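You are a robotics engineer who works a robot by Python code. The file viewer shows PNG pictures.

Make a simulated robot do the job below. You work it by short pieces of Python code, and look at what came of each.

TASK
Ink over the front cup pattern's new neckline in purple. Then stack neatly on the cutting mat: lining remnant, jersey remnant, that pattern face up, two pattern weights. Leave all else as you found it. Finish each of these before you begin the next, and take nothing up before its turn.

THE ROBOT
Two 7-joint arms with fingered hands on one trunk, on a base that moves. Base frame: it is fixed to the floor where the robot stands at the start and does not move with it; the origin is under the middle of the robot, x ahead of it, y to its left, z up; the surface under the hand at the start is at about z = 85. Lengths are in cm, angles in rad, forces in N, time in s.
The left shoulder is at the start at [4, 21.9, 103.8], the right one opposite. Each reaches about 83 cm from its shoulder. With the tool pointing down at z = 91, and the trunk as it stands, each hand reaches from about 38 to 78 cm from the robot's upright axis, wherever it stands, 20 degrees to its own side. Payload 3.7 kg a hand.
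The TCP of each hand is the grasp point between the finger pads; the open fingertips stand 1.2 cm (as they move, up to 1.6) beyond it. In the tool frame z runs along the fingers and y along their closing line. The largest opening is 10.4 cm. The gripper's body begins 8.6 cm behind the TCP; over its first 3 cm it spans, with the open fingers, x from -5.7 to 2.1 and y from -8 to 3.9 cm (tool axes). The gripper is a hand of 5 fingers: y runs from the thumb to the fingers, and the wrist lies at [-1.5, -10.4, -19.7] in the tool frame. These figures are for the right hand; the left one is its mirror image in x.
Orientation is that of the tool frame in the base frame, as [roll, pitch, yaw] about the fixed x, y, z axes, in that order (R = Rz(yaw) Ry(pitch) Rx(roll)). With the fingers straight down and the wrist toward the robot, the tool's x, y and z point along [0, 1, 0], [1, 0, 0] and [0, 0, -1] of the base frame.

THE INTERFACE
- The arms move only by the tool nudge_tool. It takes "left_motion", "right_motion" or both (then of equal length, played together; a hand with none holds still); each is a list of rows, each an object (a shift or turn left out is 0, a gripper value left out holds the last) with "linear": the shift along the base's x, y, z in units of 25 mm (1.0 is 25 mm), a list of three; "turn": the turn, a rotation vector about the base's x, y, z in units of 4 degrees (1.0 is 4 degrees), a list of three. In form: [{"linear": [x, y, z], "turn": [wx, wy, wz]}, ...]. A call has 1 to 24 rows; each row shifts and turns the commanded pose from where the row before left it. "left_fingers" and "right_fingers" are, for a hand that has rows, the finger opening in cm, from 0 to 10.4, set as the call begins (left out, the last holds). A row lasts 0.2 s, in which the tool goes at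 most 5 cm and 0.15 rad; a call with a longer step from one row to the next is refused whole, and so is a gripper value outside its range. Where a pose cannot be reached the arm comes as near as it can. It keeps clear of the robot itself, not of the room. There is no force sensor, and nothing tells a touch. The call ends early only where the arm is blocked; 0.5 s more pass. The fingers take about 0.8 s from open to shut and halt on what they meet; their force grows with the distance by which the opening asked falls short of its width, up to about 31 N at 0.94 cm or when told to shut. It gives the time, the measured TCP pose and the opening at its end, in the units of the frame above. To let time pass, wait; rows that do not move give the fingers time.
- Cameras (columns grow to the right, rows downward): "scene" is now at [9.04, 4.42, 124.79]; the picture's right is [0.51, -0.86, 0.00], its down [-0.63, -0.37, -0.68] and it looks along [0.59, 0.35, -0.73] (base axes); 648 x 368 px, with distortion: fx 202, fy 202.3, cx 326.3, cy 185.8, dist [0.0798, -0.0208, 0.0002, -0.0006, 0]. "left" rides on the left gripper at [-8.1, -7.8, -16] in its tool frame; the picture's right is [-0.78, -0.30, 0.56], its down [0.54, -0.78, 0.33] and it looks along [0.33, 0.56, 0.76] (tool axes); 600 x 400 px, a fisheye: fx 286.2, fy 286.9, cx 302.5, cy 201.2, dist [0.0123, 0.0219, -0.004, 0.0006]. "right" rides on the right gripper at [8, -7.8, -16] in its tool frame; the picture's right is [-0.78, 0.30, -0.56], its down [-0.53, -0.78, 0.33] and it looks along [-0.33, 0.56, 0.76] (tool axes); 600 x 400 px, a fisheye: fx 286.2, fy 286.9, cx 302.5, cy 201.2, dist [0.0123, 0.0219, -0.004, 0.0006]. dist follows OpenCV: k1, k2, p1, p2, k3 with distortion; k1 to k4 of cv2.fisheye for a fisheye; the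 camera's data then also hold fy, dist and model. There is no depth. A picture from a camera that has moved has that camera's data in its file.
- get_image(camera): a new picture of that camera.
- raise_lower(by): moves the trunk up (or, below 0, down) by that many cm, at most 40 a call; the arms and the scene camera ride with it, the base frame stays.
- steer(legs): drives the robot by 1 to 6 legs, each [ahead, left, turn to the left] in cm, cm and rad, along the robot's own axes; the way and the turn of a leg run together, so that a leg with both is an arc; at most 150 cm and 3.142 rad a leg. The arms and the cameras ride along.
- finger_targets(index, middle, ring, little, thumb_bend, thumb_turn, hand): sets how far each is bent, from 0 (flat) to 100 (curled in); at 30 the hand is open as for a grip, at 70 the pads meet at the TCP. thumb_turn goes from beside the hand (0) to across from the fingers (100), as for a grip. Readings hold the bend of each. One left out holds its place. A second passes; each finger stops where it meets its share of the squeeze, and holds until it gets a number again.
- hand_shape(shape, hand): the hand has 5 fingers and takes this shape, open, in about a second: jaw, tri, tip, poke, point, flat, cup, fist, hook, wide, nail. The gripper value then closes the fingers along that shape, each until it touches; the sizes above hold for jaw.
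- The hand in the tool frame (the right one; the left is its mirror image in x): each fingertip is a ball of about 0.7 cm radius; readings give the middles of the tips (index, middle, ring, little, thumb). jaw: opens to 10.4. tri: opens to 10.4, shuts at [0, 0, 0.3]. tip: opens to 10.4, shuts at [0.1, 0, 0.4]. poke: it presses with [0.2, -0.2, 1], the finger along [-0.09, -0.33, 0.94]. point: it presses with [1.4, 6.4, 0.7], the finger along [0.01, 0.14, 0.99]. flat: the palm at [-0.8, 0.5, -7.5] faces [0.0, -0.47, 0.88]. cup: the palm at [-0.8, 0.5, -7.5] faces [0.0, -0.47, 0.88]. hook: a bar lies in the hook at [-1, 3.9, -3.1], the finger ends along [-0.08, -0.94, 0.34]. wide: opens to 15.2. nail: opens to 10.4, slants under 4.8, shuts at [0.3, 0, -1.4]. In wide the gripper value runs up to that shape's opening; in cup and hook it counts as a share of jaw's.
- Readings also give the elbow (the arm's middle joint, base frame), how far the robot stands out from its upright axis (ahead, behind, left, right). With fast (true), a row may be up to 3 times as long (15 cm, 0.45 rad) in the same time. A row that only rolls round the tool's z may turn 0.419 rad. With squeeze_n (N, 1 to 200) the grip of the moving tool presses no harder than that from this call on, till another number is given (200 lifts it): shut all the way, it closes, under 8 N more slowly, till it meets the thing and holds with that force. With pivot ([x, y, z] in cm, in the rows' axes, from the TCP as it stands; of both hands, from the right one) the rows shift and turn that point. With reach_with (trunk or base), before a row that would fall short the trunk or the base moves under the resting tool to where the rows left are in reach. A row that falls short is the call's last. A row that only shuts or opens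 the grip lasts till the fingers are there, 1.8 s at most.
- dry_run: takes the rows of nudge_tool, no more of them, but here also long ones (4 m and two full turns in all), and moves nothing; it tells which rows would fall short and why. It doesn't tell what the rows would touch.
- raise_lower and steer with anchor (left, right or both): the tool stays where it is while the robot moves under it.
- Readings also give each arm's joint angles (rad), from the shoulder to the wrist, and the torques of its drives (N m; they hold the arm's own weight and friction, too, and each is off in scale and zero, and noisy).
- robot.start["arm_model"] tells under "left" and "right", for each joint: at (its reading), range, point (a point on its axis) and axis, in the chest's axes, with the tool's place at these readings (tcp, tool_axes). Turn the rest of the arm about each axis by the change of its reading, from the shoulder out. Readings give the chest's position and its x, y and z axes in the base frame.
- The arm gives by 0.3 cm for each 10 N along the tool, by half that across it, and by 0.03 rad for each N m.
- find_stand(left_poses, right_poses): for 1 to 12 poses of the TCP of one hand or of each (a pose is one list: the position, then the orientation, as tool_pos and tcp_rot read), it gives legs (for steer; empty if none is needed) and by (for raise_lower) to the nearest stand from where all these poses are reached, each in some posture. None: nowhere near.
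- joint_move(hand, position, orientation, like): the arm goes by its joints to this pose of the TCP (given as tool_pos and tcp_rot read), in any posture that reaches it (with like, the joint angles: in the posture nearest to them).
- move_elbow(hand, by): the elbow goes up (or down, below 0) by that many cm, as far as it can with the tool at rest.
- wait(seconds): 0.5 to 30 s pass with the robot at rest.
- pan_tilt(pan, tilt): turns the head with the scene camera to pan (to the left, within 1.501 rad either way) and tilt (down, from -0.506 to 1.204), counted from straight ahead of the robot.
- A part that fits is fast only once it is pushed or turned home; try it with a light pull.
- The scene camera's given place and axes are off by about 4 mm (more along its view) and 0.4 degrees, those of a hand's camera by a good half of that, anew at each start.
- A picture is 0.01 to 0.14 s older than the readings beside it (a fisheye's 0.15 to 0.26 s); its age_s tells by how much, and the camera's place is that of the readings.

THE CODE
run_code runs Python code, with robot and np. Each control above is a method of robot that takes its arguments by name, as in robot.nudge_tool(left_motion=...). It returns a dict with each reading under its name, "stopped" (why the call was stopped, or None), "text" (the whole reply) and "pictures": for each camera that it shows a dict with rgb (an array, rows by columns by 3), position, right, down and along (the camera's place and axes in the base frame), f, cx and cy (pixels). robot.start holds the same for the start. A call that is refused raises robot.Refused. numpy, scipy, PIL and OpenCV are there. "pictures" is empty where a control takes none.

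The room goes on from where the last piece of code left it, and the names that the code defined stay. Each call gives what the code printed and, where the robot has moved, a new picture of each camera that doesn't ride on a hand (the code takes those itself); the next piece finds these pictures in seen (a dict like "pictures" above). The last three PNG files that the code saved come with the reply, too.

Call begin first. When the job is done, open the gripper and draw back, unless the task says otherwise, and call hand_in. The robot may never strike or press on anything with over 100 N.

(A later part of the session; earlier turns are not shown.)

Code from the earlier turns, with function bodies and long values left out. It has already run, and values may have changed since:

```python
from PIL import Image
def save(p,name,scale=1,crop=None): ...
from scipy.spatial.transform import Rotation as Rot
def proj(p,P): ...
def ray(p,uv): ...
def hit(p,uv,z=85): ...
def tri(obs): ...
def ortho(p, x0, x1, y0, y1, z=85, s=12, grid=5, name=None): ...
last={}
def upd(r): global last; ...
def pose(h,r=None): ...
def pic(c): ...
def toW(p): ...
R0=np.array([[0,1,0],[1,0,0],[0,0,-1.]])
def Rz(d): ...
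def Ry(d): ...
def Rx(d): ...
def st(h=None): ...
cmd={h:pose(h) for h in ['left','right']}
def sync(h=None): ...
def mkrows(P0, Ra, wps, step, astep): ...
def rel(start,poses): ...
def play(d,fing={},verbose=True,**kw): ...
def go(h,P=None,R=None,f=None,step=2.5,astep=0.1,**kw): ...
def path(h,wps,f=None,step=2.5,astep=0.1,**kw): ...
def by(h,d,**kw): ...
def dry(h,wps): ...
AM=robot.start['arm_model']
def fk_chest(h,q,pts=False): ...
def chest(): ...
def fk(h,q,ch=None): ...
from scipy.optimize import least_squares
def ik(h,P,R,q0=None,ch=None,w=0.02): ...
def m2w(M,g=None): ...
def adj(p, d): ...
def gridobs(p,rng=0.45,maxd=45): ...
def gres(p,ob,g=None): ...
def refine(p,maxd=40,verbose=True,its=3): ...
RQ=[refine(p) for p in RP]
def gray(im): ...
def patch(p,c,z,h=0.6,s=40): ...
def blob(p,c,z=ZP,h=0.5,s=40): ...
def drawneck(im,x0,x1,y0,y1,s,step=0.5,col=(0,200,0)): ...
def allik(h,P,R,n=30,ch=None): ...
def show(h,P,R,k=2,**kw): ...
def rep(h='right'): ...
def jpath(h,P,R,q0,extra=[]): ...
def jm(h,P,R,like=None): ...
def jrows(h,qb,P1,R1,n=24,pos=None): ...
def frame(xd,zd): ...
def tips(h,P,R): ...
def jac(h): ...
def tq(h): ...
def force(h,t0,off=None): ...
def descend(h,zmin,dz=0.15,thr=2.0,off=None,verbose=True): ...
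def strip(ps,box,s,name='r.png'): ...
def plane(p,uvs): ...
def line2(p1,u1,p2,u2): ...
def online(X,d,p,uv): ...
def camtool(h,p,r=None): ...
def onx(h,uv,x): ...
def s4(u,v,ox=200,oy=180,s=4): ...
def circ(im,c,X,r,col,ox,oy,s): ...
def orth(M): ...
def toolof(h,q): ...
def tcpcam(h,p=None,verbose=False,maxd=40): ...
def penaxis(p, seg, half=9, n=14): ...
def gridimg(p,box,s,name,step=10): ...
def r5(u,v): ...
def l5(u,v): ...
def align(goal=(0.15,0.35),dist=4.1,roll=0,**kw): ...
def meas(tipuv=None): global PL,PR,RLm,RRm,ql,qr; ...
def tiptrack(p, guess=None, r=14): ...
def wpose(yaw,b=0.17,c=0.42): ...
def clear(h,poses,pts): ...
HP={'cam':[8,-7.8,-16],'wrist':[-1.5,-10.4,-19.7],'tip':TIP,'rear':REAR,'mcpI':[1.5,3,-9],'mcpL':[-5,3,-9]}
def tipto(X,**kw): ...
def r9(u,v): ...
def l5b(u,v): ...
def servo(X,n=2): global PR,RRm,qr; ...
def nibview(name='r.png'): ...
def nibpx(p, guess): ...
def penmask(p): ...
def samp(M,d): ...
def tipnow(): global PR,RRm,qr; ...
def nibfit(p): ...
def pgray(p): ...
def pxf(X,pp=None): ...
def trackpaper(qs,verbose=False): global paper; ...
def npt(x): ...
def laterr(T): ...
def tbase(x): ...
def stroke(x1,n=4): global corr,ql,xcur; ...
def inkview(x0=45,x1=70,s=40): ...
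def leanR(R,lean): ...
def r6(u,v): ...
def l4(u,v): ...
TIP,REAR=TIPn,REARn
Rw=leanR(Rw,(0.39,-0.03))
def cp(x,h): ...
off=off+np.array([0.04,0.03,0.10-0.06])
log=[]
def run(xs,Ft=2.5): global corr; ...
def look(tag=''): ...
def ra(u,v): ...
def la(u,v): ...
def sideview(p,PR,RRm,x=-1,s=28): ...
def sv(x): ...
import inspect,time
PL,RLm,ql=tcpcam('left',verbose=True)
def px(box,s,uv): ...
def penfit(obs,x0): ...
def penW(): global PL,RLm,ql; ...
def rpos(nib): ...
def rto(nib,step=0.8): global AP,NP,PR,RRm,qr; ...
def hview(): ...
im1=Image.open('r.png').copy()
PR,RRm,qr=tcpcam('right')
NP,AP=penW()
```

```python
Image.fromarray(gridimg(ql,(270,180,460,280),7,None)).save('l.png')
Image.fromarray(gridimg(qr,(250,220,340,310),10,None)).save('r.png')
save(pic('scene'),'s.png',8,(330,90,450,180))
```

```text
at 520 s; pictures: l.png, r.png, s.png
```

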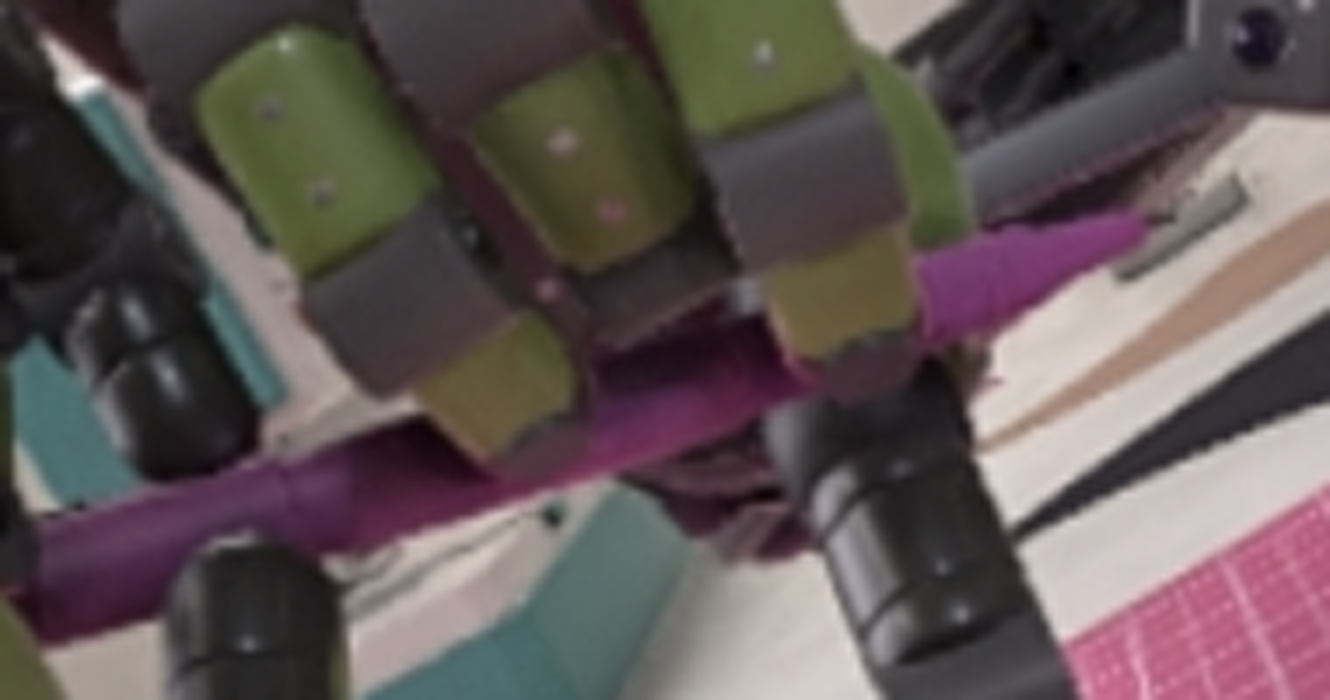

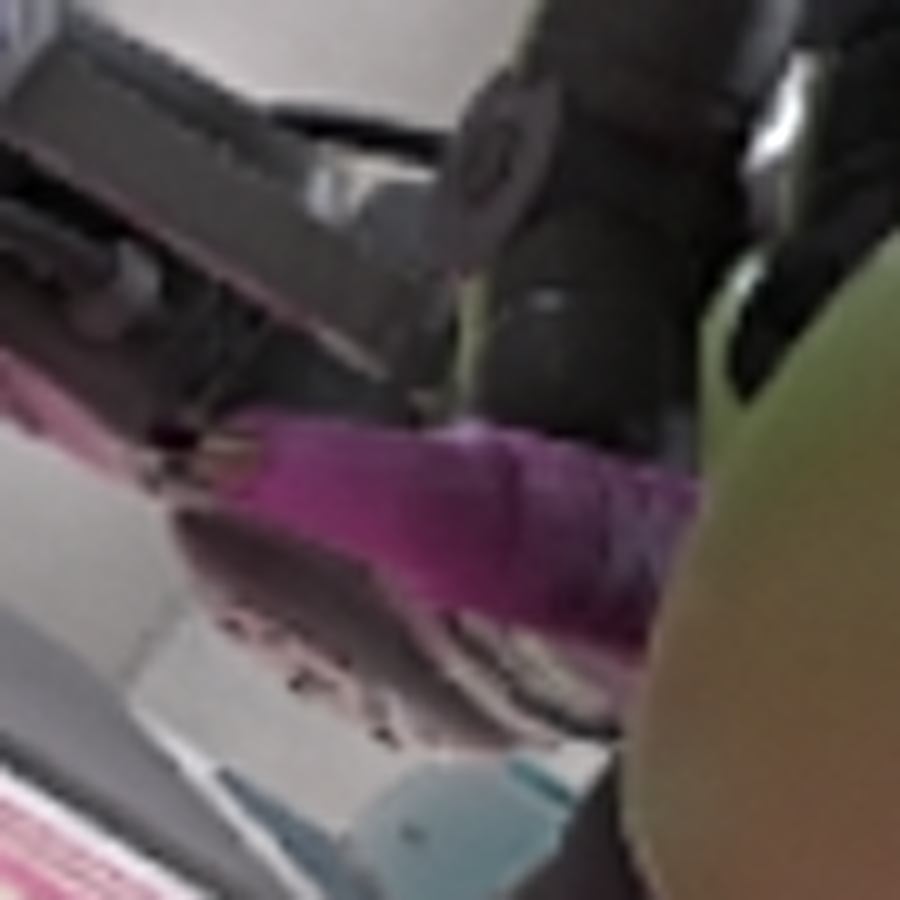

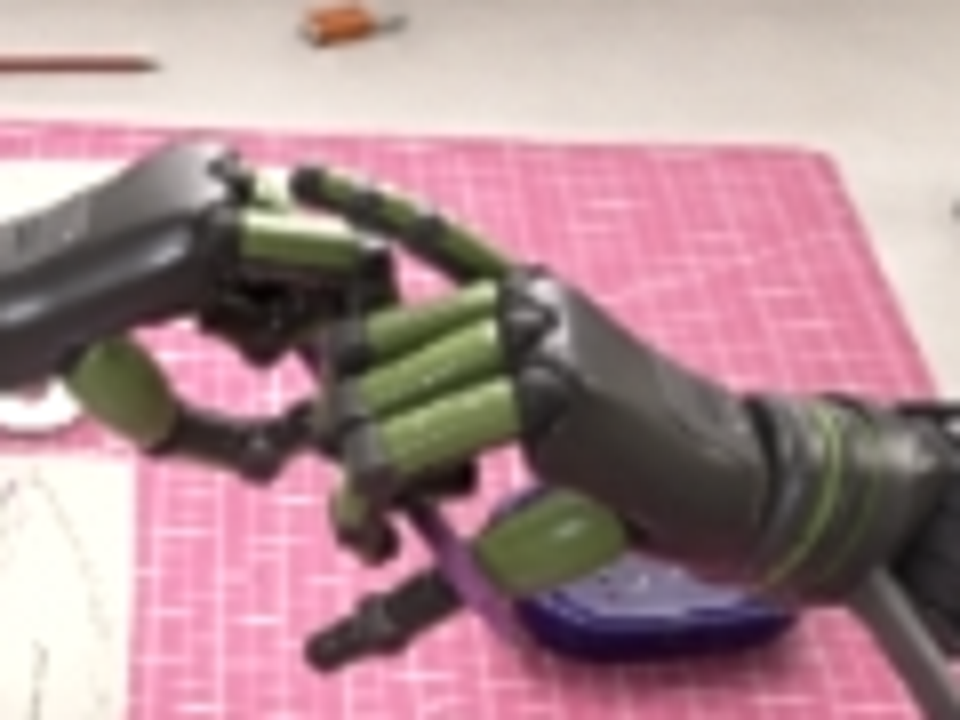

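```python
qs=pic('scene')
obs=[(ql,px((270,180),7,(1172,217)),0,1),(ql,px((270,180),7,(1005,275)),1.85,0.5),(ql,px((270,180),7,(298,510)),10.0,0.7),
     (qr,px((250,220),10,(152,436)),0,1),(qr,px((250,220),10,(480,530)),1.85,0.5),(qs,px((330,90),8,(535,660)),0,0.3)]
N2,A2=penfit(obs,np.r_[NP,AP[1:]]); print(N2,A2); n,a=RRm.T@(N2-PR), RRm.T@A2; print(n,a,'grip',RLm.T@(N2+10.4*A2-PL),RLm.T@A2)
for x in (0.5,-0.9,-2.4): print(x,n+a*(x-n[0])/a[0])
```

```text
[ 0.9 -0.6  0.5 -0.2 -1.   0.1 -0.6 -0.5  1.8  1.9 -1.9 -1. ]
[ 47.03 -10.97  95.75] [0.97 0.1  0.23]
[ 3.96 -3.73 -5.36] [-0.99  0.14 -0.05] grip [1.15 1.07 2.05] [ 0.97  0.16 -0.2 ]
0.5 [ 0.5  -3.26 -5.53]
-0.9 [-0.9  -3.07 -5.6 ]
-2.4 [-2.4  -2.86 -5.67]
at 520 s; pictures: none, as the robot has not moved
```

```python
def penfit2(obs,G,x0,wg=8):
    def f(v):
        a=np.array([1,v[3],v[4]]); a/=np.linalg.norm(a); d=G-v[:3]; d=d-a*(d@a)
        return np.concatenate([(proj(p,(v[:3]+a*t)[None])[0]-uv)*w for p,uv,t,w in obs]+[d*wg])
    s=least_squares(f,x0); a=np.array([1,s.x[3],s.x[4]]); a/=np.linalg.norm(a); print(s.fun.round(1)); return s.x[:3],a
G=PL+RLm@np.array([-0.3,-0.2,-1.15])
N2,A2=penfit2(obs[:5],G,np.r_[N2,A2[1:]]); print(N2,A2); n,a=RRm.T@(N2-PR), RRm.T@A2; print(n,a,'grip t',(G-N2)@A2,RLm.T@A2)
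for x in (0.5,-0.9,-2.4): print(x,n+a*(x-n[0])/a[0])
im=gridimg(qs,(330,90,450,180),8,None)
for t in (0,1.85,5.5,10,16): circ(im,qs,N2+A2*t,0.2,(0,255,255),330,90,8)
Image.fromarray(im).save('s.png')
```

```text
[ 0.9 -1.6  2.3 -1.3 -1.9 -0.5  0.9  1.2 -1.1 -0.3 -0.4 -0.   1.3]
[ 46.97 -11.58  95.73] [0.84 0.49 0.25]
[ 4.08 -3.97 -5.92] [-0.9   0.32  0.31] grip t 10.446262097723654 [ 0.84 -0.   -0.55]
0.5 [ 0.5  -2.72 -4.69]
-0.9 [-0.9  -2.22 -4.21]
-2.4 [-2.4 -1.7 -3.7]
at 520 s; pictures: s.png
```

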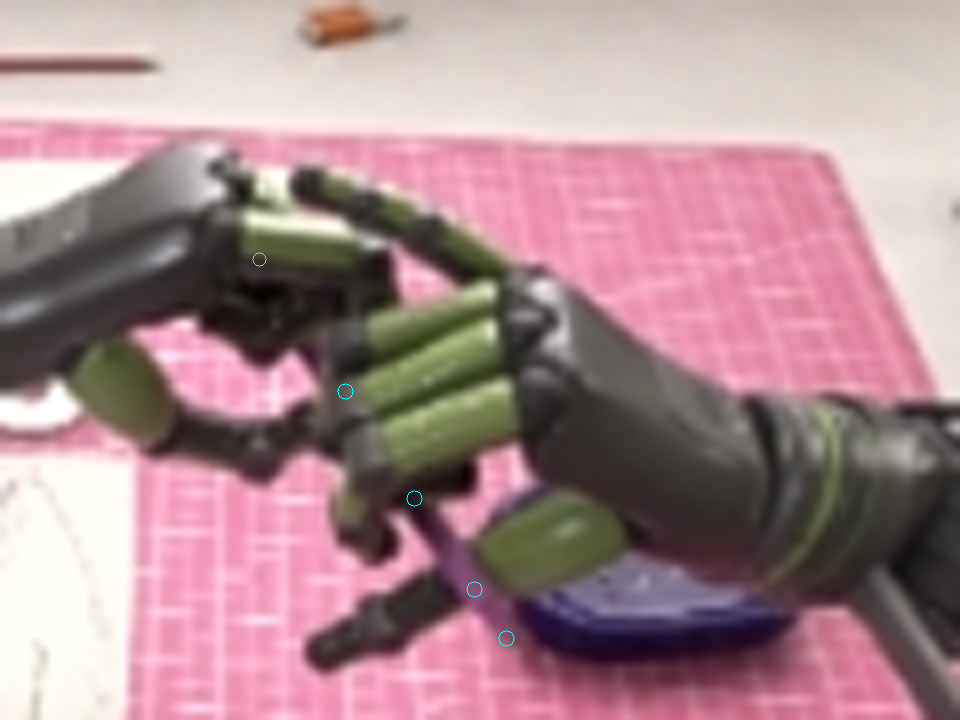

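```python
for x1,T,Tn,d,F,le in log: print('%.1f'%x1,'T',T,'Tn',Tn,'d',d,'F',F,'le %.2f'%le)
print(TIP,REAR,Rw,off)
print(Rw@(REAR-TIP)/np.linalg.norm(REAR-TIP))
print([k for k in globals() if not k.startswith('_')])
```

```text
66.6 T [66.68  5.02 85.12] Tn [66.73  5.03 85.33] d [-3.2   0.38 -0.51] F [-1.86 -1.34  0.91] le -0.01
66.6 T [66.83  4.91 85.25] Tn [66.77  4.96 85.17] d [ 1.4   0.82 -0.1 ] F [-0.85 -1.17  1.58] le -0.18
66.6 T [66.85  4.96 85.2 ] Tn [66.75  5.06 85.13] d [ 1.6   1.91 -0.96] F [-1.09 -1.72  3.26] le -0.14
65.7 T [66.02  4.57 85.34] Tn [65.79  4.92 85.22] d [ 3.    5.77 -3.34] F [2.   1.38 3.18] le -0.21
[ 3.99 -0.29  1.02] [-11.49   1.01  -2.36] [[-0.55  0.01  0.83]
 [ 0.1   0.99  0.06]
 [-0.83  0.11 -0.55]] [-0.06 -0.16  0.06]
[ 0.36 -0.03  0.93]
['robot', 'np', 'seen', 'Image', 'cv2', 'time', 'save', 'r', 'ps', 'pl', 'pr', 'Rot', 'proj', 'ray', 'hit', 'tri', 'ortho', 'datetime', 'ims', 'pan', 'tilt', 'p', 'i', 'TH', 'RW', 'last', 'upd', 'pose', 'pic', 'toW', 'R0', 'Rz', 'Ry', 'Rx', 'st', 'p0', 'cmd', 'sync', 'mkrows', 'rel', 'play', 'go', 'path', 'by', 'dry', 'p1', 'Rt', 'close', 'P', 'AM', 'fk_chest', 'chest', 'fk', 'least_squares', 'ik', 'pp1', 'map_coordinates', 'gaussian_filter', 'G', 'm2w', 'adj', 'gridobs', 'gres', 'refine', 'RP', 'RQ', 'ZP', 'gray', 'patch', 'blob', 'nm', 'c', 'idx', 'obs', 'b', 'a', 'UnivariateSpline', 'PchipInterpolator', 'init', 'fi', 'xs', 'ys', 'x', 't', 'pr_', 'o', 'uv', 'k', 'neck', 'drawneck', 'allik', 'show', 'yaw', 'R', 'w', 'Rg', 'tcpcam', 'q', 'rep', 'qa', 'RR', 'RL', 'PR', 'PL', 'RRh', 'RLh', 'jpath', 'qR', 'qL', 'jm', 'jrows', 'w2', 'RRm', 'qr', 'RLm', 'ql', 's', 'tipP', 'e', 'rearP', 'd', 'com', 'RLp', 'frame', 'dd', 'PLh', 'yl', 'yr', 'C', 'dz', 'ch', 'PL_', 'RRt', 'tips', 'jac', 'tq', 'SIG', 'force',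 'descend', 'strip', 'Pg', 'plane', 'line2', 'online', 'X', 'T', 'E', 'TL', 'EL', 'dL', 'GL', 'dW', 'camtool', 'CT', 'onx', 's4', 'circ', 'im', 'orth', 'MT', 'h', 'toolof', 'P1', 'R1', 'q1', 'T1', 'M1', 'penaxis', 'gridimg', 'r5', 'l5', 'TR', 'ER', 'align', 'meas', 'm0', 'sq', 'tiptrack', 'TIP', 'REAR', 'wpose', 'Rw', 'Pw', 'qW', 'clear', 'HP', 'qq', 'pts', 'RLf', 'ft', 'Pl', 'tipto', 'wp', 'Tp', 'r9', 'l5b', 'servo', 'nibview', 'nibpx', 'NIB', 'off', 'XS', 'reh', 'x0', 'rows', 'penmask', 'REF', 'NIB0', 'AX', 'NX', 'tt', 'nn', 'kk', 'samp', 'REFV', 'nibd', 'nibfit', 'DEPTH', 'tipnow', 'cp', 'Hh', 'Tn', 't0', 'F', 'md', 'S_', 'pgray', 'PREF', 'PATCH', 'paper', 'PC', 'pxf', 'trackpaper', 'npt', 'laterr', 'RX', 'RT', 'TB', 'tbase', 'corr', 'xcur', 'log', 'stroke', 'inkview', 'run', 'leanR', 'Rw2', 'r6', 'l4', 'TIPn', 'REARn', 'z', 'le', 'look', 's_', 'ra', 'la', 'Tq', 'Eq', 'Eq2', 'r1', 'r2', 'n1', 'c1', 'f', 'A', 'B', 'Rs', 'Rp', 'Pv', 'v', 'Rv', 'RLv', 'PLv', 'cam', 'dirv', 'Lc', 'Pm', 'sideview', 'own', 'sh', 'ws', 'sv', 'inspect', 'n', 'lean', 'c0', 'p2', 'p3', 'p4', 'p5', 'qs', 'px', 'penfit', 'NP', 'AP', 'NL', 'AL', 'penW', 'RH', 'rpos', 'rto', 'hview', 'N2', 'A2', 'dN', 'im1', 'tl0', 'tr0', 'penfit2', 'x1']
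at 520 s; pictures: none, as the robot has not moved
```

```python
for i in range(2): upd(robot.finger_targets(index=40,ring=40,hand='right'))
rep('right'); p1=pic('left')
by('right',RRm@np.array([0,0.5,0]),verbose=False)
by('right',RRm@np.array([0,0,-11]),step=1.2); rep('left')
PR,RRm,qr=tcpcam('right'); PL,RLm,ql=tcpcam('left'); strip([p1,ql,qr],(150,100,480,350),1.8)
for h in ('left','right'): print([j['range'] for j in AM[h]['joints']] if 'joints' in AM[h] else AM[h])
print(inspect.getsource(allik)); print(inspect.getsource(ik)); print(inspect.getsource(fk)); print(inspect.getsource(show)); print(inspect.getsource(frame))
```

```text
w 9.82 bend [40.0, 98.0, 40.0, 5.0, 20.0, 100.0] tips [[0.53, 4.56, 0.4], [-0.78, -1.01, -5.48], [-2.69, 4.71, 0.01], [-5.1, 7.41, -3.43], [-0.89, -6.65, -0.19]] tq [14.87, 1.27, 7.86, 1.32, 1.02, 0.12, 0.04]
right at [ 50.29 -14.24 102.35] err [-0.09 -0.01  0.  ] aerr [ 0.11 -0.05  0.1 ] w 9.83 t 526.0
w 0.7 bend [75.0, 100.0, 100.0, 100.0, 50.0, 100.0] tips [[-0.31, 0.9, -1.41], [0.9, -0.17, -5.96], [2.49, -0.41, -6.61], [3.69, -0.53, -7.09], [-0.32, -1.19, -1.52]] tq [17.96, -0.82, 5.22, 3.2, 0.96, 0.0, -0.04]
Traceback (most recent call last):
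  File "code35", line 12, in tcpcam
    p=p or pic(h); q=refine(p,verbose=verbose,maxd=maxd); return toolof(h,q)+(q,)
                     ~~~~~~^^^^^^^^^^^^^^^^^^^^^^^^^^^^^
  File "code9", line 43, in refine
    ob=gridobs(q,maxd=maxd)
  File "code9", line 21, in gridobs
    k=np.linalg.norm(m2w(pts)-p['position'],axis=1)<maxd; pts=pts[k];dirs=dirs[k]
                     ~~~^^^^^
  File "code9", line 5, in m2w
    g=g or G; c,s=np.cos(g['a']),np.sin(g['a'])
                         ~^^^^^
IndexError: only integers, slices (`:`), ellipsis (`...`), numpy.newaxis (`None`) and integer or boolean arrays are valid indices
at 526 s; pictures: scene
```

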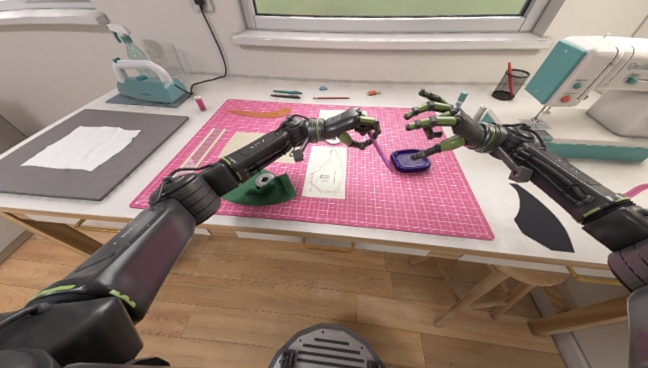

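```python
G=dict(x0=56.67,y0=-1.22,a=0.0,z=85.15)
_=refine(RQ[0]); _=refine(ql)
PR,RRm,qr=tcpcam('right'); PL,RLm,ql=tcpcam('left'); strip([p1,ql,qr],(150,100,480,350),1.8)
print(AM['left'] if not isinstance(AM['left'],dict) else {k:(v if k!='joints' else [j['range'] for j in v]) for k,v in AM['left'].items()})
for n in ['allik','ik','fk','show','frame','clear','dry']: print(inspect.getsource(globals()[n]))
print(HP)
```

```text
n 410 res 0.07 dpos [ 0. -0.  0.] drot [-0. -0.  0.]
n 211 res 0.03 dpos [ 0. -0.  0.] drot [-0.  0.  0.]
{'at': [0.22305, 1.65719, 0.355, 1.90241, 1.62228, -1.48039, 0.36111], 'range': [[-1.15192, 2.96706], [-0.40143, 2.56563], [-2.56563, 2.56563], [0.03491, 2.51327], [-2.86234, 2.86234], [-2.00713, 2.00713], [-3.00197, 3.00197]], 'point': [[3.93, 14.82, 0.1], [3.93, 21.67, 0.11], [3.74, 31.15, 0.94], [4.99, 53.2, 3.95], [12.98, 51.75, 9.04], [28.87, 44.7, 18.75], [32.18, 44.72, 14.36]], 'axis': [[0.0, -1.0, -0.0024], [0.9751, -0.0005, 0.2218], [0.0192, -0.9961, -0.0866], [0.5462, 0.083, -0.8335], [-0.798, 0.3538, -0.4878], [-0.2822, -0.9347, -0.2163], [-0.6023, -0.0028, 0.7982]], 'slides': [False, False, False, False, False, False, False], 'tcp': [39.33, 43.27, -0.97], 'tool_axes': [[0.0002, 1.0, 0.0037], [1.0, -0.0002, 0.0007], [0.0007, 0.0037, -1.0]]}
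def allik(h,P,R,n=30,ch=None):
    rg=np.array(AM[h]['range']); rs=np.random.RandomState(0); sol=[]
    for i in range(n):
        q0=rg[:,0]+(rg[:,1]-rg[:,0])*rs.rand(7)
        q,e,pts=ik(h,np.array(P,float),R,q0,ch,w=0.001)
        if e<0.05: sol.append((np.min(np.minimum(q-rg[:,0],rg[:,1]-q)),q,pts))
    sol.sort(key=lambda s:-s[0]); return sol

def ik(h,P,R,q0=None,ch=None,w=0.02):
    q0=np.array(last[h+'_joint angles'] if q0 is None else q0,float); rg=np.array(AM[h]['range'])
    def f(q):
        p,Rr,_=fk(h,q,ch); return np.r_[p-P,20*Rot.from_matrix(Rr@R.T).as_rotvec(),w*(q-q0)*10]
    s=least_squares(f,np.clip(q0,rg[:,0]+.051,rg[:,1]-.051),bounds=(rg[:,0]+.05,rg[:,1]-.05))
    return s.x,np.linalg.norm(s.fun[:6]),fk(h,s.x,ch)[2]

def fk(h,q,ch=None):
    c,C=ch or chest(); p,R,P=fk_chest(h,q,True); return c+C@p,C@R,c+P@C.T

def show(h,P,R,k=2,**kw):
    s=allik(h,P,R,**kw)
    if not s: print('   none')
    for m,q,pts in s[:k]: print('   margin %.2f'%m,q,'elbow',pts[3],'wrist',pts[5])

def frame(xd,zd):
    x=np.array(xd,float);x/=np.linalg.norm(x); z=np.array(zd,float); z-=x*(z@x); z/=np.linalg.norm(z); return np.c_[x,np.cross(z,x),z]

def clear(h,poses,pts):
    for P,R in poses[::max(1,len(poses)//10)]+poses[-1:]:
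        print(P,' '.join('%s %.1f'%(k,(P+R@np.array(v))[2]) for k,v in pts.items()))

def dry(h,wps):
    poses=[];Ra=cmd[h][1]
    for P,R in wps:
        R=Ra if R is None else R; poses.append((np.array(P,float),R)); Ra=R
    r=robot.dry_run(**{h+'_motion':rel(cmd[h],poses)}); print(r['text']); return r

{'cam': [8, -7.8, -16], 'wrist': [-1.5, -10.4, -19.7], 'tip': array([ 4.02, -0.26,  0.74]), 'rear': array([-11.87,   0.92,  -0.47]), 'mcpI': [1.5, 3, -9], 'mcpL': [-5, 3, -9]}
at 526 s; pictures: r.png
```

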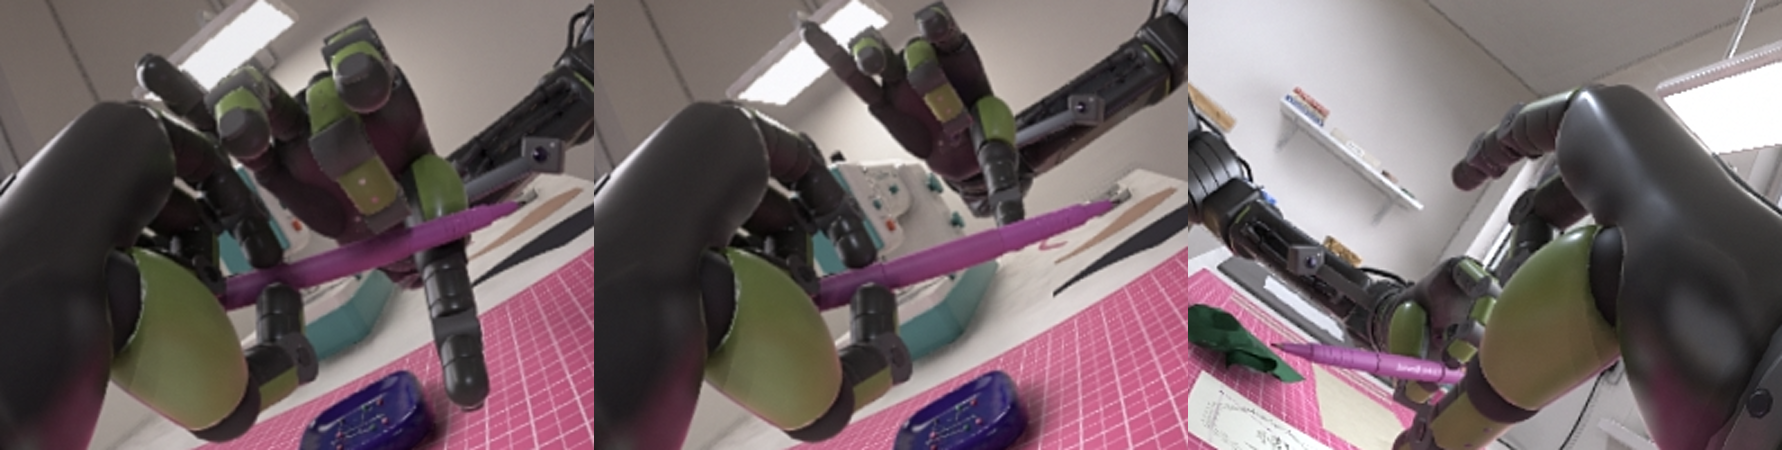

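```python
upd(robot.hand_shape(shape='tri',hand='right')); rep('right')
Rq=Rz(90)@Ry(-25)@R0
show('right',np.array([52,-13,106]),Rq)
go('right',[52,-19,107],None); go('right',[52,-15,106],Rq,f=1.0); rep('right')
PR,RRm,qr=tcpcam('right'); PL,RLm,ql=tcpcam('left')
Image.fromarray(gridimg(ql,(270,170,470,290),6,None)).save('l.png'); save(qr,'r.png',2)
```

```text
w 9.45 bend [31.0, 36.0, 93.0, 93.0, 33.0, 98.0] tips [[0.77, 5.69, 0.41], [-0.95, 5.09, 0.47], [-2.48, -0.74, -5.09], [-3.67, -0.74, -5.69], [-0.04, -5.92, 0.22]] tq [14.2, 2.69, 7.83, 0.72, 1.12, 0.01, 0.04]
   margin 0.81 [ 1.83  0.79 -1.66  1.3  -0.45  1.2   1.96] elbow [ 27.3  -43.29 115.08] wrist [ 53.5  -30.81 119.46]
   margin 0.79 [ 1.77  0.79 -1.56  1.3  -0.52  1.22  2.  ] elbow [ 27.54 -43.32 113.89] wrist [ 53.5  -30.81 119.46]
right at [ 51.95 -19.14 107.03] err [-0.05 -0.14  0.03] aerr [ 0.17 -0.05 -0.12] w 9.81 t 528.3
right at [ 51.98 -14.95 106.01] err [-0.02  0.05  0.01] aerr [0.13 0.06 0.03] w 1.02 t 530.4
w 1.02 bend [71.0, 71.0, 97.0, 98.0, 77.0, 100.0] tips [[0.86, 0.56, 0.15], [-0.92, 0.71, 0.1], [-2.43, -0.67, -5.76], [-3.57, -0.78, -6.43], [0.1, -0.41, -0.07]] tq [14.11, -1.33, 8.24, -1.2, 0.91, -0.59, -0.03]
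at 530 s; pictures: scene, l.png, r.png
```

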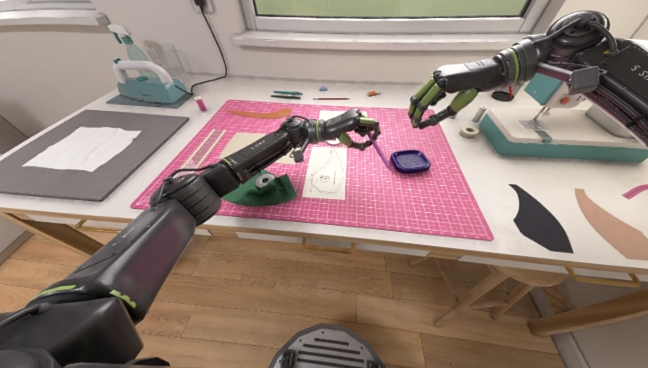

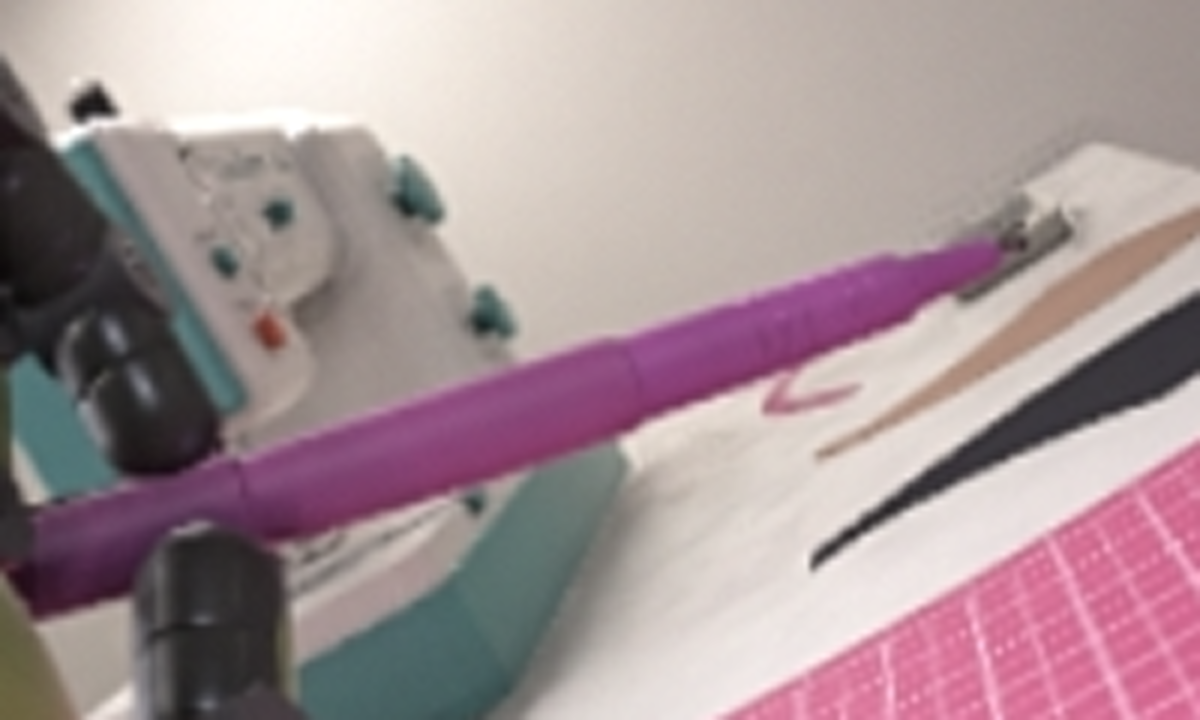

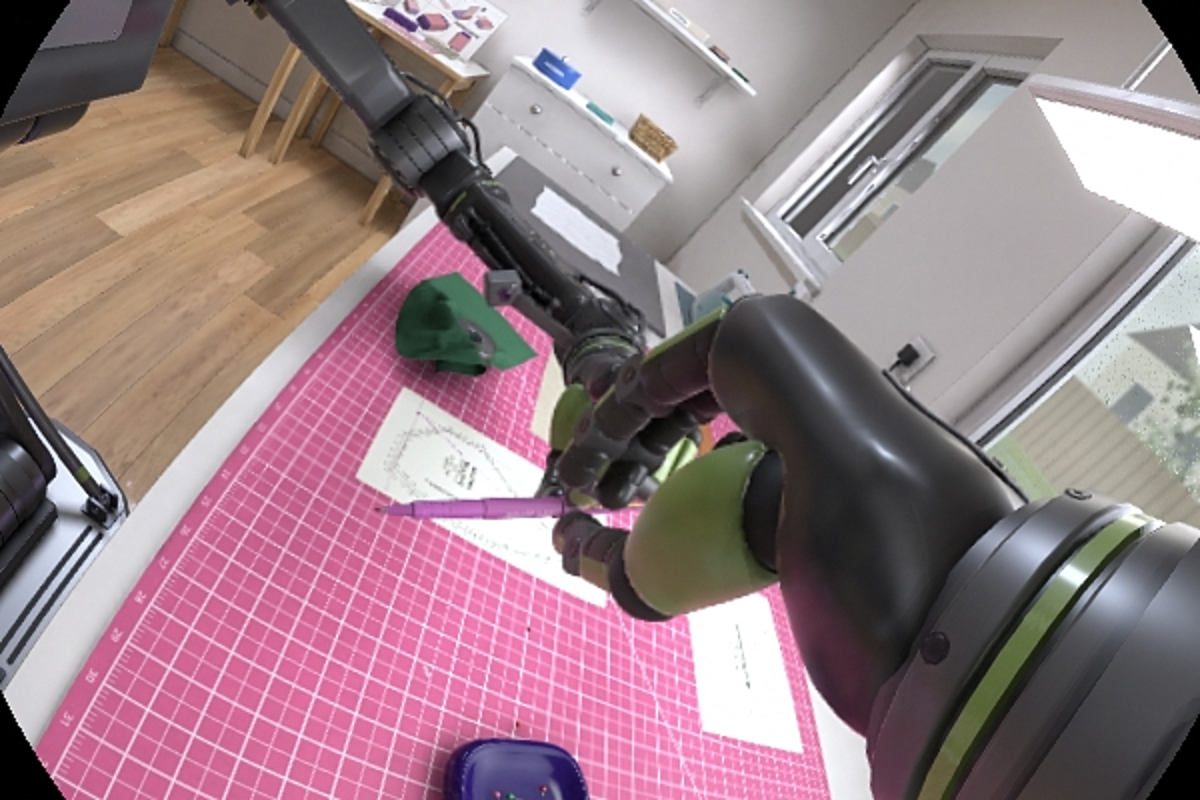

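```python
Image.fromarray(gridimg(qr,(175,235,295,275),10,None)).save('r.png')
obs=[(ql,px((270,170),6,(1026,243)),0,1),(ql,px((270,170),6,(900,286)),1.85,0.5),(ql,px((270,170),6,(628,380)),5.5,0.5),(ql,px((270,170),6,(240,502)),10.0,0.7),
     (qr,px((0,0),2,(374,509)),0,1),(qr,px((0,0),2,(484,509)),5.5,0.5)]
NP,AP=penfit(obs,np.r_[N2,A2[1:]]); NL,AL=RLm.T@(NP-PL),RLm.T@AP; print(NL,AL,NL+10.4*AL)
def handS(h,kind):
    if kind=='tri':
        S=[(0.7,2.2,0.4,.75),(0.7,3.1,-1.3,.85),(0.8,3.7,-3.9,.95),(0.9,3,-6,.95),(1.0,2.3,-8,1.3),(-1,2.2,0.4,.75),(-1,3.1,-1.3,.85),(-1,3.7,-3.9,.95),
           (0,-2.3,0.3,.8),(0,-4,-1.6,1),(0,-5.3,-4.6,1.2),(-2.7,-0.8,-4,.9)]
    else:
        S=[(0.4,1.0,-1.4,.75),(0.5,2.7,-2,.9),(0.7,3.3,-4.3,.95),(1.0,2.3,-8,1.3),(-1,1.6,-3.3,.95),(-1,-0.6,-4.1,.9),(0.3,-1.2,-1.5,.8),(0.3,-3,-1.6,1),(0.2,-4.8,-4.6,1.2)]
    S+=[(-2.8,1.8,-3.8,.95),(-4.2,1.5,-4.8,.9),(-2.9,2.2,-8.3,1.2),(-4.6,1.8,-8.6,1.2),(-1,2.3,-8,1.3),(0.2,-5,-7.5,1.9),(0,-4.5,-10.5,2.3),(0.3,-0.5,-10,2.1),(-3.5,-0.5,-10.5,2.3),(-1.6,-4,-13,3.6),(-1.5,-7,-16.5,3.3),(-1.5,-10.4,-19.7,4.2),(8,-7.8,-16,1.8),(4.5,-9,-17.5,1.1)]
    S=np.array(S,float)
    if h=='left': S[:,0]*=-1
    return S
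SL,SR=handS('left','nail'),handS('right','tri')
def gap(Pa,Ra,Sa,Pb,Rb,Sb):
    A=Pa+Sa[:,:3]@Ra.T; B=Pb+Sb[:,:3]@Rb.T; D=np.linalg.norm(A[:,None]-B[None],axis=2)-Sa[:,3,None]-Sb[None,:,3]; return D.min(),np.unravel_index(D.argmin(),D.shape)
def rel_right(ang,roll,tp=4.7,ytilt=0):
    # right tool pose in left tool frame
    aR=np.array([np.sin(np.radians(ang)),ytilt,-np.cos(np.radians(ang))]); aR/=np.linalg.norm(aR)
    FR=frame(aR,[1,0,0]); FL=frame(AL,[0,0,-1])   # col2: open side / toward left body
    R=FL@Rx(roll)@FR.T; return NL+tp*AL-R@np.array([-0.03,0,0.3]),R
for ang in (25,35,45):
    print(ang,[(roll,round(gap(np.zeros(3),np.eye(3),SL,*rel_right(ang,roll),SR)[0],1)) for roll in range(-90,91,15)])
```

```text
[ 0.5 -0.4  0.2 -0.  -0.4  0.1 -0.6  0.2  0.1  0.5 -0.5 -0.2]
[-9.13 -0.64  4.26] [ 0.86  0.02 -0.51] [-0.2  -0.43 -1.06]
25 [(-90, np.float64(-1.5)), (-75, np.float64(-1.7)), (-60, np.float64(-1.4)), (-45, np.float64(-0.3)), (-30, np.float64(0.4)), (-15, np.float64(1.0)), (0, np.float64(0.5)), (15, np.float64(-0.2)), (30, np.float64(-0.8)), (45, np.float64(-1.0)), (60, np.float64(-0.7)), (75, np.float64(-0.4)), (90, np.float64(-1.6))]
35 [(-90, np.float64(-0.7)), (-75, np.float64(-0.9)), (-60, np.float64(-0.2)), (-45, np.float64(0.7)), (-30, np.float64(1.2)), (-15, np.float64(1.8)), (0, np.float64(1.2)), (15, np.float64(0.8)), (30, np.float64(0.2)), (45, np.float64(-0.3)), (60, np.float64(-0.4)), (75, np.float64(-0.6)), (90, np.float64(-1.6))]
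45 [(-90, np.float64(0.0)), (-75, np.float64(0.2)), (-60, np.float64(1.0)), (-45, np.float64(1.6)), (-30, np.float64(2.1)), (-15, np.float64(2.5)), (0, np.float64(1.9)), (15, np.float64(1.4)), (30, np.float64(1.1)), (45, np.float64(0.7)), (60, np.float64(0.4)), (75, np.float64(0.1)), (90, np.float64(-1.1))]
at 530 s; pictures: r.png
```

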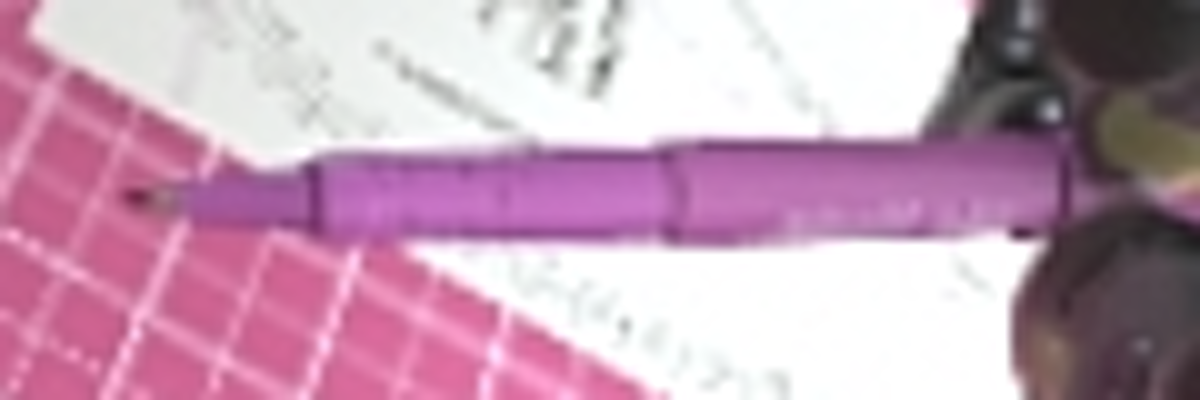

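```python
Prel,Rrel=rel_right(35,-15)
rs=np.random.RandomState(1); res=[]; rgL=np.array(AM['left']['range']); rgR=np.array(AM['right']['range'])
qL0=np.array(last['left_joint angles']); qR0=np.array(last['right_joint angles']); chs=chest()
def marg(q,rg): return np.min(np.minimum(q-rg[:,0],rg[:,1]-q))
def armS(pts): return np.array([np.r_[pts[3]+(pts[5]-pts[3])*s,4.5] for s in np.linspace(0,1,6)])
t0=time.time(); n=0
while time.time()-t0<45:
    RL_=Rot.random(random_state=rs).as_matrix(); RR_=RL_@Rrel
    wl=RL_@np.array([1.5,-10.4,-19.7]); wr=RL_@Prel+RR_@np.array([-1.5,-10.4,-19.7])
    if wl[1]<wr[1]+8 or wl[2]<-5 or wr[2]<-5 or wl[0]>12 or wr[0]>12: continue
    P_=np.array([rs.uniform(44,58),rs.uniform(-10,2),rs.uniform(98,104)]); n+=1
    qa,e,pa=ik('left',P_,RL_,qL0,chs,w=0.003)
    if e>0.05 or marg(qa,rgL)<0.3: continue
    PR_=P_+RL_@Prel
    for seed in (qR0,[1.64,0.38,-1.74,1.24,-1.18,1.31,-1.13],[1.3,0.35,-1.2,1.67,1.1,-1.3,0.4]):
        qb,e,pb=ik('right',PR_,RR_,seed,chs,w=0.003)
        if e<0.05 and marg(qb,rgR)>0.3:
            A=np.vstack([np.c_[P_+SL[:,:3]@RL_.T,SL[:,3]],armS(pa)]); B=np.vstack([np.c_[PR_+SR[:,:3]@RR_.T,SR[:,3]],armS(pb)])
            g=min(gap(np.zeros(3),np.eye(3),A[-6:],np.zeros(3),np.eye(3),B)[0],gap(np.zeros(3),np.eye(3),A,np.zeros(3),np.eye(3),B[-6:])[0]); low=min((A[:,2]-A[:,3]).min(),(B[:,2]-B[:,3]).min())
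            if g>2 and low>90: res.append((abs(qa-qL0).max()+0.5*abs(qb-qR0).max(),P_,RL_,qa,qb,g,low,marg(qa,rgL),marg(qb,rgR)))
            break
print(n,len(res)); res.sort(key=lambda r:r[0]); print(qL0,qR0)
for r_ in res[:12]: print('%.2f'%r_[0],r_[1],'nibdir',-r_[2]@AL,'zL',r_[2][:,2],'yL',r_[2][:,1],'\n    ',r_[3],r_[4],np.round(r_[5:],2))
```

```text
91 43
[ 1.16  0.32 -1.14  1.04 -0.31  0.96  1.5 ] [ 1.7   0.83 -1.45  1.29 -0.58  1.29  2.01]
1.34 [ 57.76  -2.82 100.3 ] nibdir [ 0.03  0.42 -0.91] zL [ 0.74 -0.21 -0.64] yL [-0.52 -0.77 -0.36] 
     [ 1.73  0.43 -1.55  1.49 -1.36  0.91  1.6 ] [ 1.46  0.52 -1.58  1.11 -0.35  0.81  2.6 ] [10.75 94.34  0.83  0.4 ]
1.53 [ 49.84   1.2  102.92] nibdir [ 0.18  0.69 -0.7 ] zL [ 0.64 -0.18 -0.74] yL [-0.74 -0.39 -0.55] 
     [ 1.86  0.44 -1.5   1.59 -1.22  1.36  1.39] [ 1.1   0.67 -1.3   1.79 -0.15  0.04  2.43] [10.75 93.81  0.64  0.57]
1.70 [ 56.77  -9.3  101.62] nibdir [ 0.25 -0.21 -0.94] zL [ 0.93 -0.3  -0.23] yL [-0.26 -0.95  0.16] 
     [ 1.71  0.45 -1.86  1.83 -0.31 -0.43  0.71] [ 1.78  0.48 -1.78  1.06 -0.84  1.17  2.65] [10.75 94.5   0.69  0.35]
1.76 [ 53.56  -3.76 102.97] nibdir [ 0.54  0.24 -0.81] zL [ 0.72 -0.61 -0.33] yL [-0.67 -0.48 -0.56] 
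     [ 1.56  0.57 -1.34  1.69 -1.31  0.9   0.95] [ 1.59  0.8  -1.76  1.85 -0.13 -0.23  2.24] [10.75 96.67  0.82  0.66]
1.78 [ 56.09  -2.33 102.49] nibdir [ 0.36  0.69 -0.63] zL [ 0.9  -0.11 -0.41] yL [-0.41 -0.51 -0.76] 
     [ 1.8   0.38 -1.55  1.69 -1.76  1.12  1.67] [ 1.13  0.54 -1.19  1.28 -0.16  0.63  2.05] [10.75 93.49  0.78  0.94]
1.89 [ 50.71  -2.29 102.42] nibdir [ 0.11  0.54 -0.84] zL [ 0.87  0.   -0.5 ] yL [-0.3  -0.8  -0.53] 
     [ 1.64  0.44 -1.34  1.93 -1.96  1.22  2.2 ] [ 1.4   0.62 -1.49  1.37 -0.29  0.81  2.37] [10.75 96.33  0.58  0.64]
1.94 [ 49.51  -9.64 100.78] nibdir [ 0.32  0.27 -0.91] zL [ 0.79 -0.45 -0.42] yL [-0.61 -0.69 -0.4 ] 
     [ 1.5   0.44 -1.33  1.85 -1.74  0.84  1.7 ] [ 1.7   0.96 -1.88  1.81 -0.42  0.27  2.58] [10.75 94.31  0.66  0.42]
2.05 [ 57.3   -0.08 103.12] nibdir [ 0.23 -0.14 -0.96] zL [ 0.96 -0.04 -0.29] yL [ 0.01 -0.99  0.16] 
     [ 1.85  0.61 -1.94  2.01 -0.01 -0.66  0.6 ] [ 1.72  0.02 -1.69  0.42 -0.76  1.53  2.36] [ 9.56 96.35  0.5   0.39]
2.13 [ 55.6   -7.53 100.11] nibdir [ 0.19  0.74 -0.64] zL [ 0.94  0.21 -0.29] yL [-0.09 -0.65 -0.75] 
     [ 1.75  0.12 -1.61  1.66 -2.19  1.28  2.3 ] [ 1.25  0.41 -1.27  0.78 -0.2   1.33  1.97] [ 9.78 92.67  0.52  0.67]
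2.18 [46.4  -6.46 98.56] nibdir [-0.43  0.1  -0.9 ] zL [ 0.43 -0.38 -0.82] yL [-0.47 -0.87  0.15] 
     [ 1.66  0.55 -1.54  1.77 -1.14  0.7   1.99] [ 1.01  0.58 -0.8   1.53  1.89 -1.43  0.43] [10.75 91.74  0.74  0.58]
2.21 [ 48.94  -2.57 103.88] nibdir [ 0.13  0.28 -0.95] zL [ 0.9  -0.08 -0.44] yL [-0.22 -0.94 -0.28] 
     [ 1.35  0.48 -1.07  2.11 -2.22  1.23  2.35] [ 1.64  0.63 -1.66  1.43 -0.5   0.88  2.6 ] [10.75 97.38  0.4   0.4 ]
2.24 [ 47.17  -5.98 102.58] nibdir [ 0.82  0.17 -0.54] zL [ 0.66 -0.73 -0.18] yL [-0.51 -0.26 -0.82] 
     [ 1.53  0.6  -1.32  1.98 -1.62  0.92  0.91] [ 0.92  0.88 -1.22  2.15 -0.67 -0.58  2.15] [10.75 92.48  0.53  0.36]
at 530 s; pictures: none, as the robot has not moved
```

```python
nd=np.array([0.2,0.35,-0.915]); RL2=frame(-nd,[0.8,-0.3,-0.5])@frame(AL,[0,0,1]).T; PL2=np.array([54,-10,100.5])
print(ik('left',PL2,RL2,w=0.003)[:2]); PR2=PL2+RL2@Prel; RR2=RL2@Rrel; print(ik('right',PR2,RR2,w=0.003)[:2]); print(PL2+RL2@NL,PR2,RR2)
aR=RR2.T@(RL2@AL); xp=RR2@np.array([np.cos(np.radians(35)),0,np.sin(np.radians(35))]); print(aR,xp)
print(ik('right',PR2-8*xp,RR2,w=0.003)[:2])
go('right',[54,-26,104],None,f=4.0)
go('left',[55,-9,102],None,step=1.5)
go('left',PL2,RL2,step=1.0,astep=0.06); rep('left'); st()
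PL,RLm,ql=tcpcam('left',verbose=True); save(ql,'l.png',2)
```

```text
(array([ 1.62,  0.35, -1.44,  1.66, -1.71,  0.84,  1.81]), np.float64(0.0001941883296033627))
(array([ 1.5 ,  0.81, -1.63,  1.44, -0.4 ,  0.66,  2.53]), np.float64(7.513591603835277e-05))
[55.39 -5.59 91.52] [54.5  -7.44 96.04] [[-0.65  0.73 -0.21]
 [ 0.41  0.57  0.71]
 [ 0.64  0.38 -0.67]]
[ 0.57 -0.   -0.82] [-0.66  0.74  0.14]
(array([ 1.43,  0.72, -1.53,  1.05, -0.38,  0.96,  2.41]), np.float64(2.3088484316623657e-05))
right at [ 53.84 -25.9  103.96] err [-0.16  0.1  -0.04] aerr [ 0.3  -0.06  0.03] w 4.0 t 532.0
left at [ 54.92  -9.22 102.02] err [-0.08 -0.22  0.02] aerr [-0.2   0.06 -0.17] w 0.69 t 533.2
left at [ 54.04 -10.33 100.48] err [ 0.04 -0.33 -0.02] aerr [-0.13  0.42 -0.09] w 0.7 t 539.6
w 0.7 bend [75.0, 100.0, 100.0, 100.0, 50.0, 100.0] tips [[-0.43, 0.98, -1.39], [0.9, -0.17, -5.96], [2.49, -0.41, -6.61], [3.69, -0.53, -7.09], [-0.34, -1.14, -1.44]] tq [15.88, 0.5, 6.35, -1.37, -0.08, -0.96, -0.03]
left [ 54.04 -10.33 100.48] rel [  55.24  -50.72 -121.61] w 0.7 nail q [1.918, 0.319, -1.812, 1.642, -1.426, 0.546, 1.799] elbow [ 33.18  30.52 119.33]
right [ 53.84 -25.92 103.98] rel [ 19.75 -19.85  88.4 ] w 4.0 tri q [1.663, 0.848, -1.424, 0.946, -0.572, 1.585, 1.799] elbow [ 26.12 -44.58 111.87]
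n 426 res 0.06 dpos [-0.14  0.2  -0.33] drot [ 0.13 -0.38 -0.76]
at 540 s; pictures: scene, l.png
```

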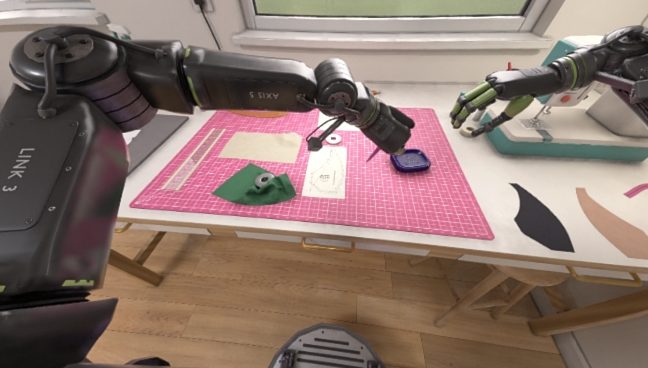

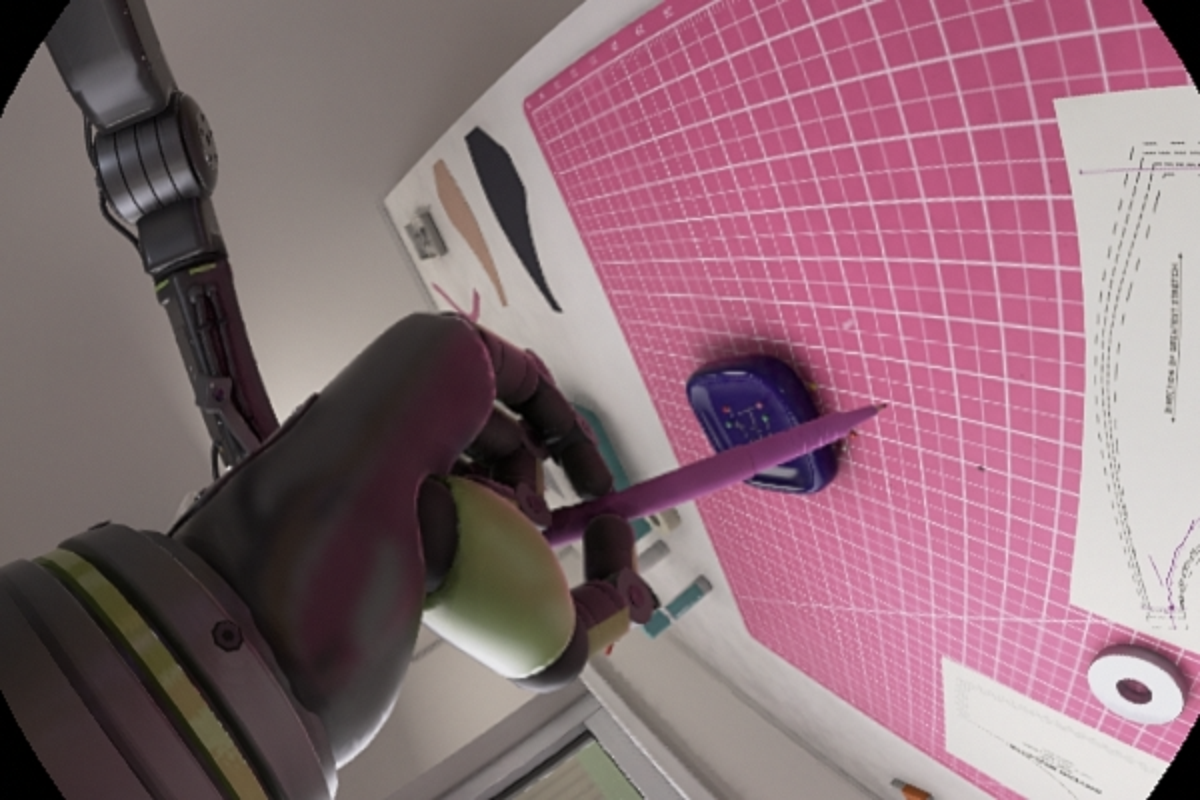

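```python
def pathgap(wps,h='right'):
    rows=mkrows(*cmd[h],wps,1.0,0.05); o='left' if h=='right' else 'right'; Po,Ro=pose(o); So=SL if o=='left' else SR; Sh=SR if o=='left' else SL
    pen=np.array([np.r_[NP+AP*t,0.6] for t in np.arange(0,16.1,1)])
    g=[gap(Po,Ro,So,P,R,Sh)[0] for P,R in rows]; g2=[gap(np.zeros(3),np.eye(3),pen,P,R,Sh)[0] for P,R in rows]
    print('hand gap min %.1f end %.1f; pen gap min %.1f; lowest %.1f'%(min(g),g[-1],min(g2),min(((P+Sh[:,:3]@R.T)[:,2]-Sh[:,3]).min() for P,R in rows)))
NP,AP=penW()
PR2=PL+RLm@Prel; RR2=RLm@Rrel
wps=[([61,-22,101],RR2),(PR2-6*xp,RR2)]; pathgap(wps)
path('right',wps,step=1.5,astep=0.08); st('right'); rep('right')
PR,RRm,qr=tcpcam('right',verbose=True); NP,AP=penW(); print(RRm.T@(NP+4.7*AP-PR),RRm.T@AP)
def hview(bl=(250,130,470,290),br=(150,130,370,290)):
    a=gridimg(ql,bl,4,None); b=gridimg(qr,br,4,None)
    for t in (0,1.85,5.5,10,16):
        circ(a,ql,NP+AP*t,0.1,(0,255,255),bl[0],bl[1],4); circ(b,qr,NP+AP*t,0.1,(0,255,255),br[0],br[1],4)
    Image.fromarray(np.hstack([a,b])).save('r.png')
hview(); strip([ql,qr],(0,0,600,400),1.5,'a.png')
```

```text
hand gap min 6.6 end 6.6; pen gap min 4.4; lowest 93.1
right at [ 58.41 -12.19  94.75] err [ 0.07  0.02 -0.16] aerr [ 0.15  0.3  -0.08] w 4.0 t 544.0
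right [ 58.41 -12.19  94.75] rel [48.87 -4.65 43.64] w 4.0 tri q [1.422, 0.759, -1.518, 1.162, -0.431, 0.894, 2.48] elbow [ 28.22 -42.56 106.58]
w 4.0 bend [55.0, 55.0, 95.0, 96.0, 55.0, 100.0] tips [[0.89, 2.69, 0.37], [-0.92, 2.67, 0.43], [-2.54, -0.75, -5.6], [-3.7, -0.77, -6.23], [0.01, -2.75, 0.31]] tq [15.4, 0.61, 8.51, -0.39, 0.9, -0.29, -0.05]
n 240 res 0.03 dpos [ 0.18 -0.21 -0.06] drot [-0.25 -0.2   0.06]
[5.11 0.04 3.61] [ 0.58 -0.03 -0.81]
at 544 s; pictures: scene, r.png, a.png
```

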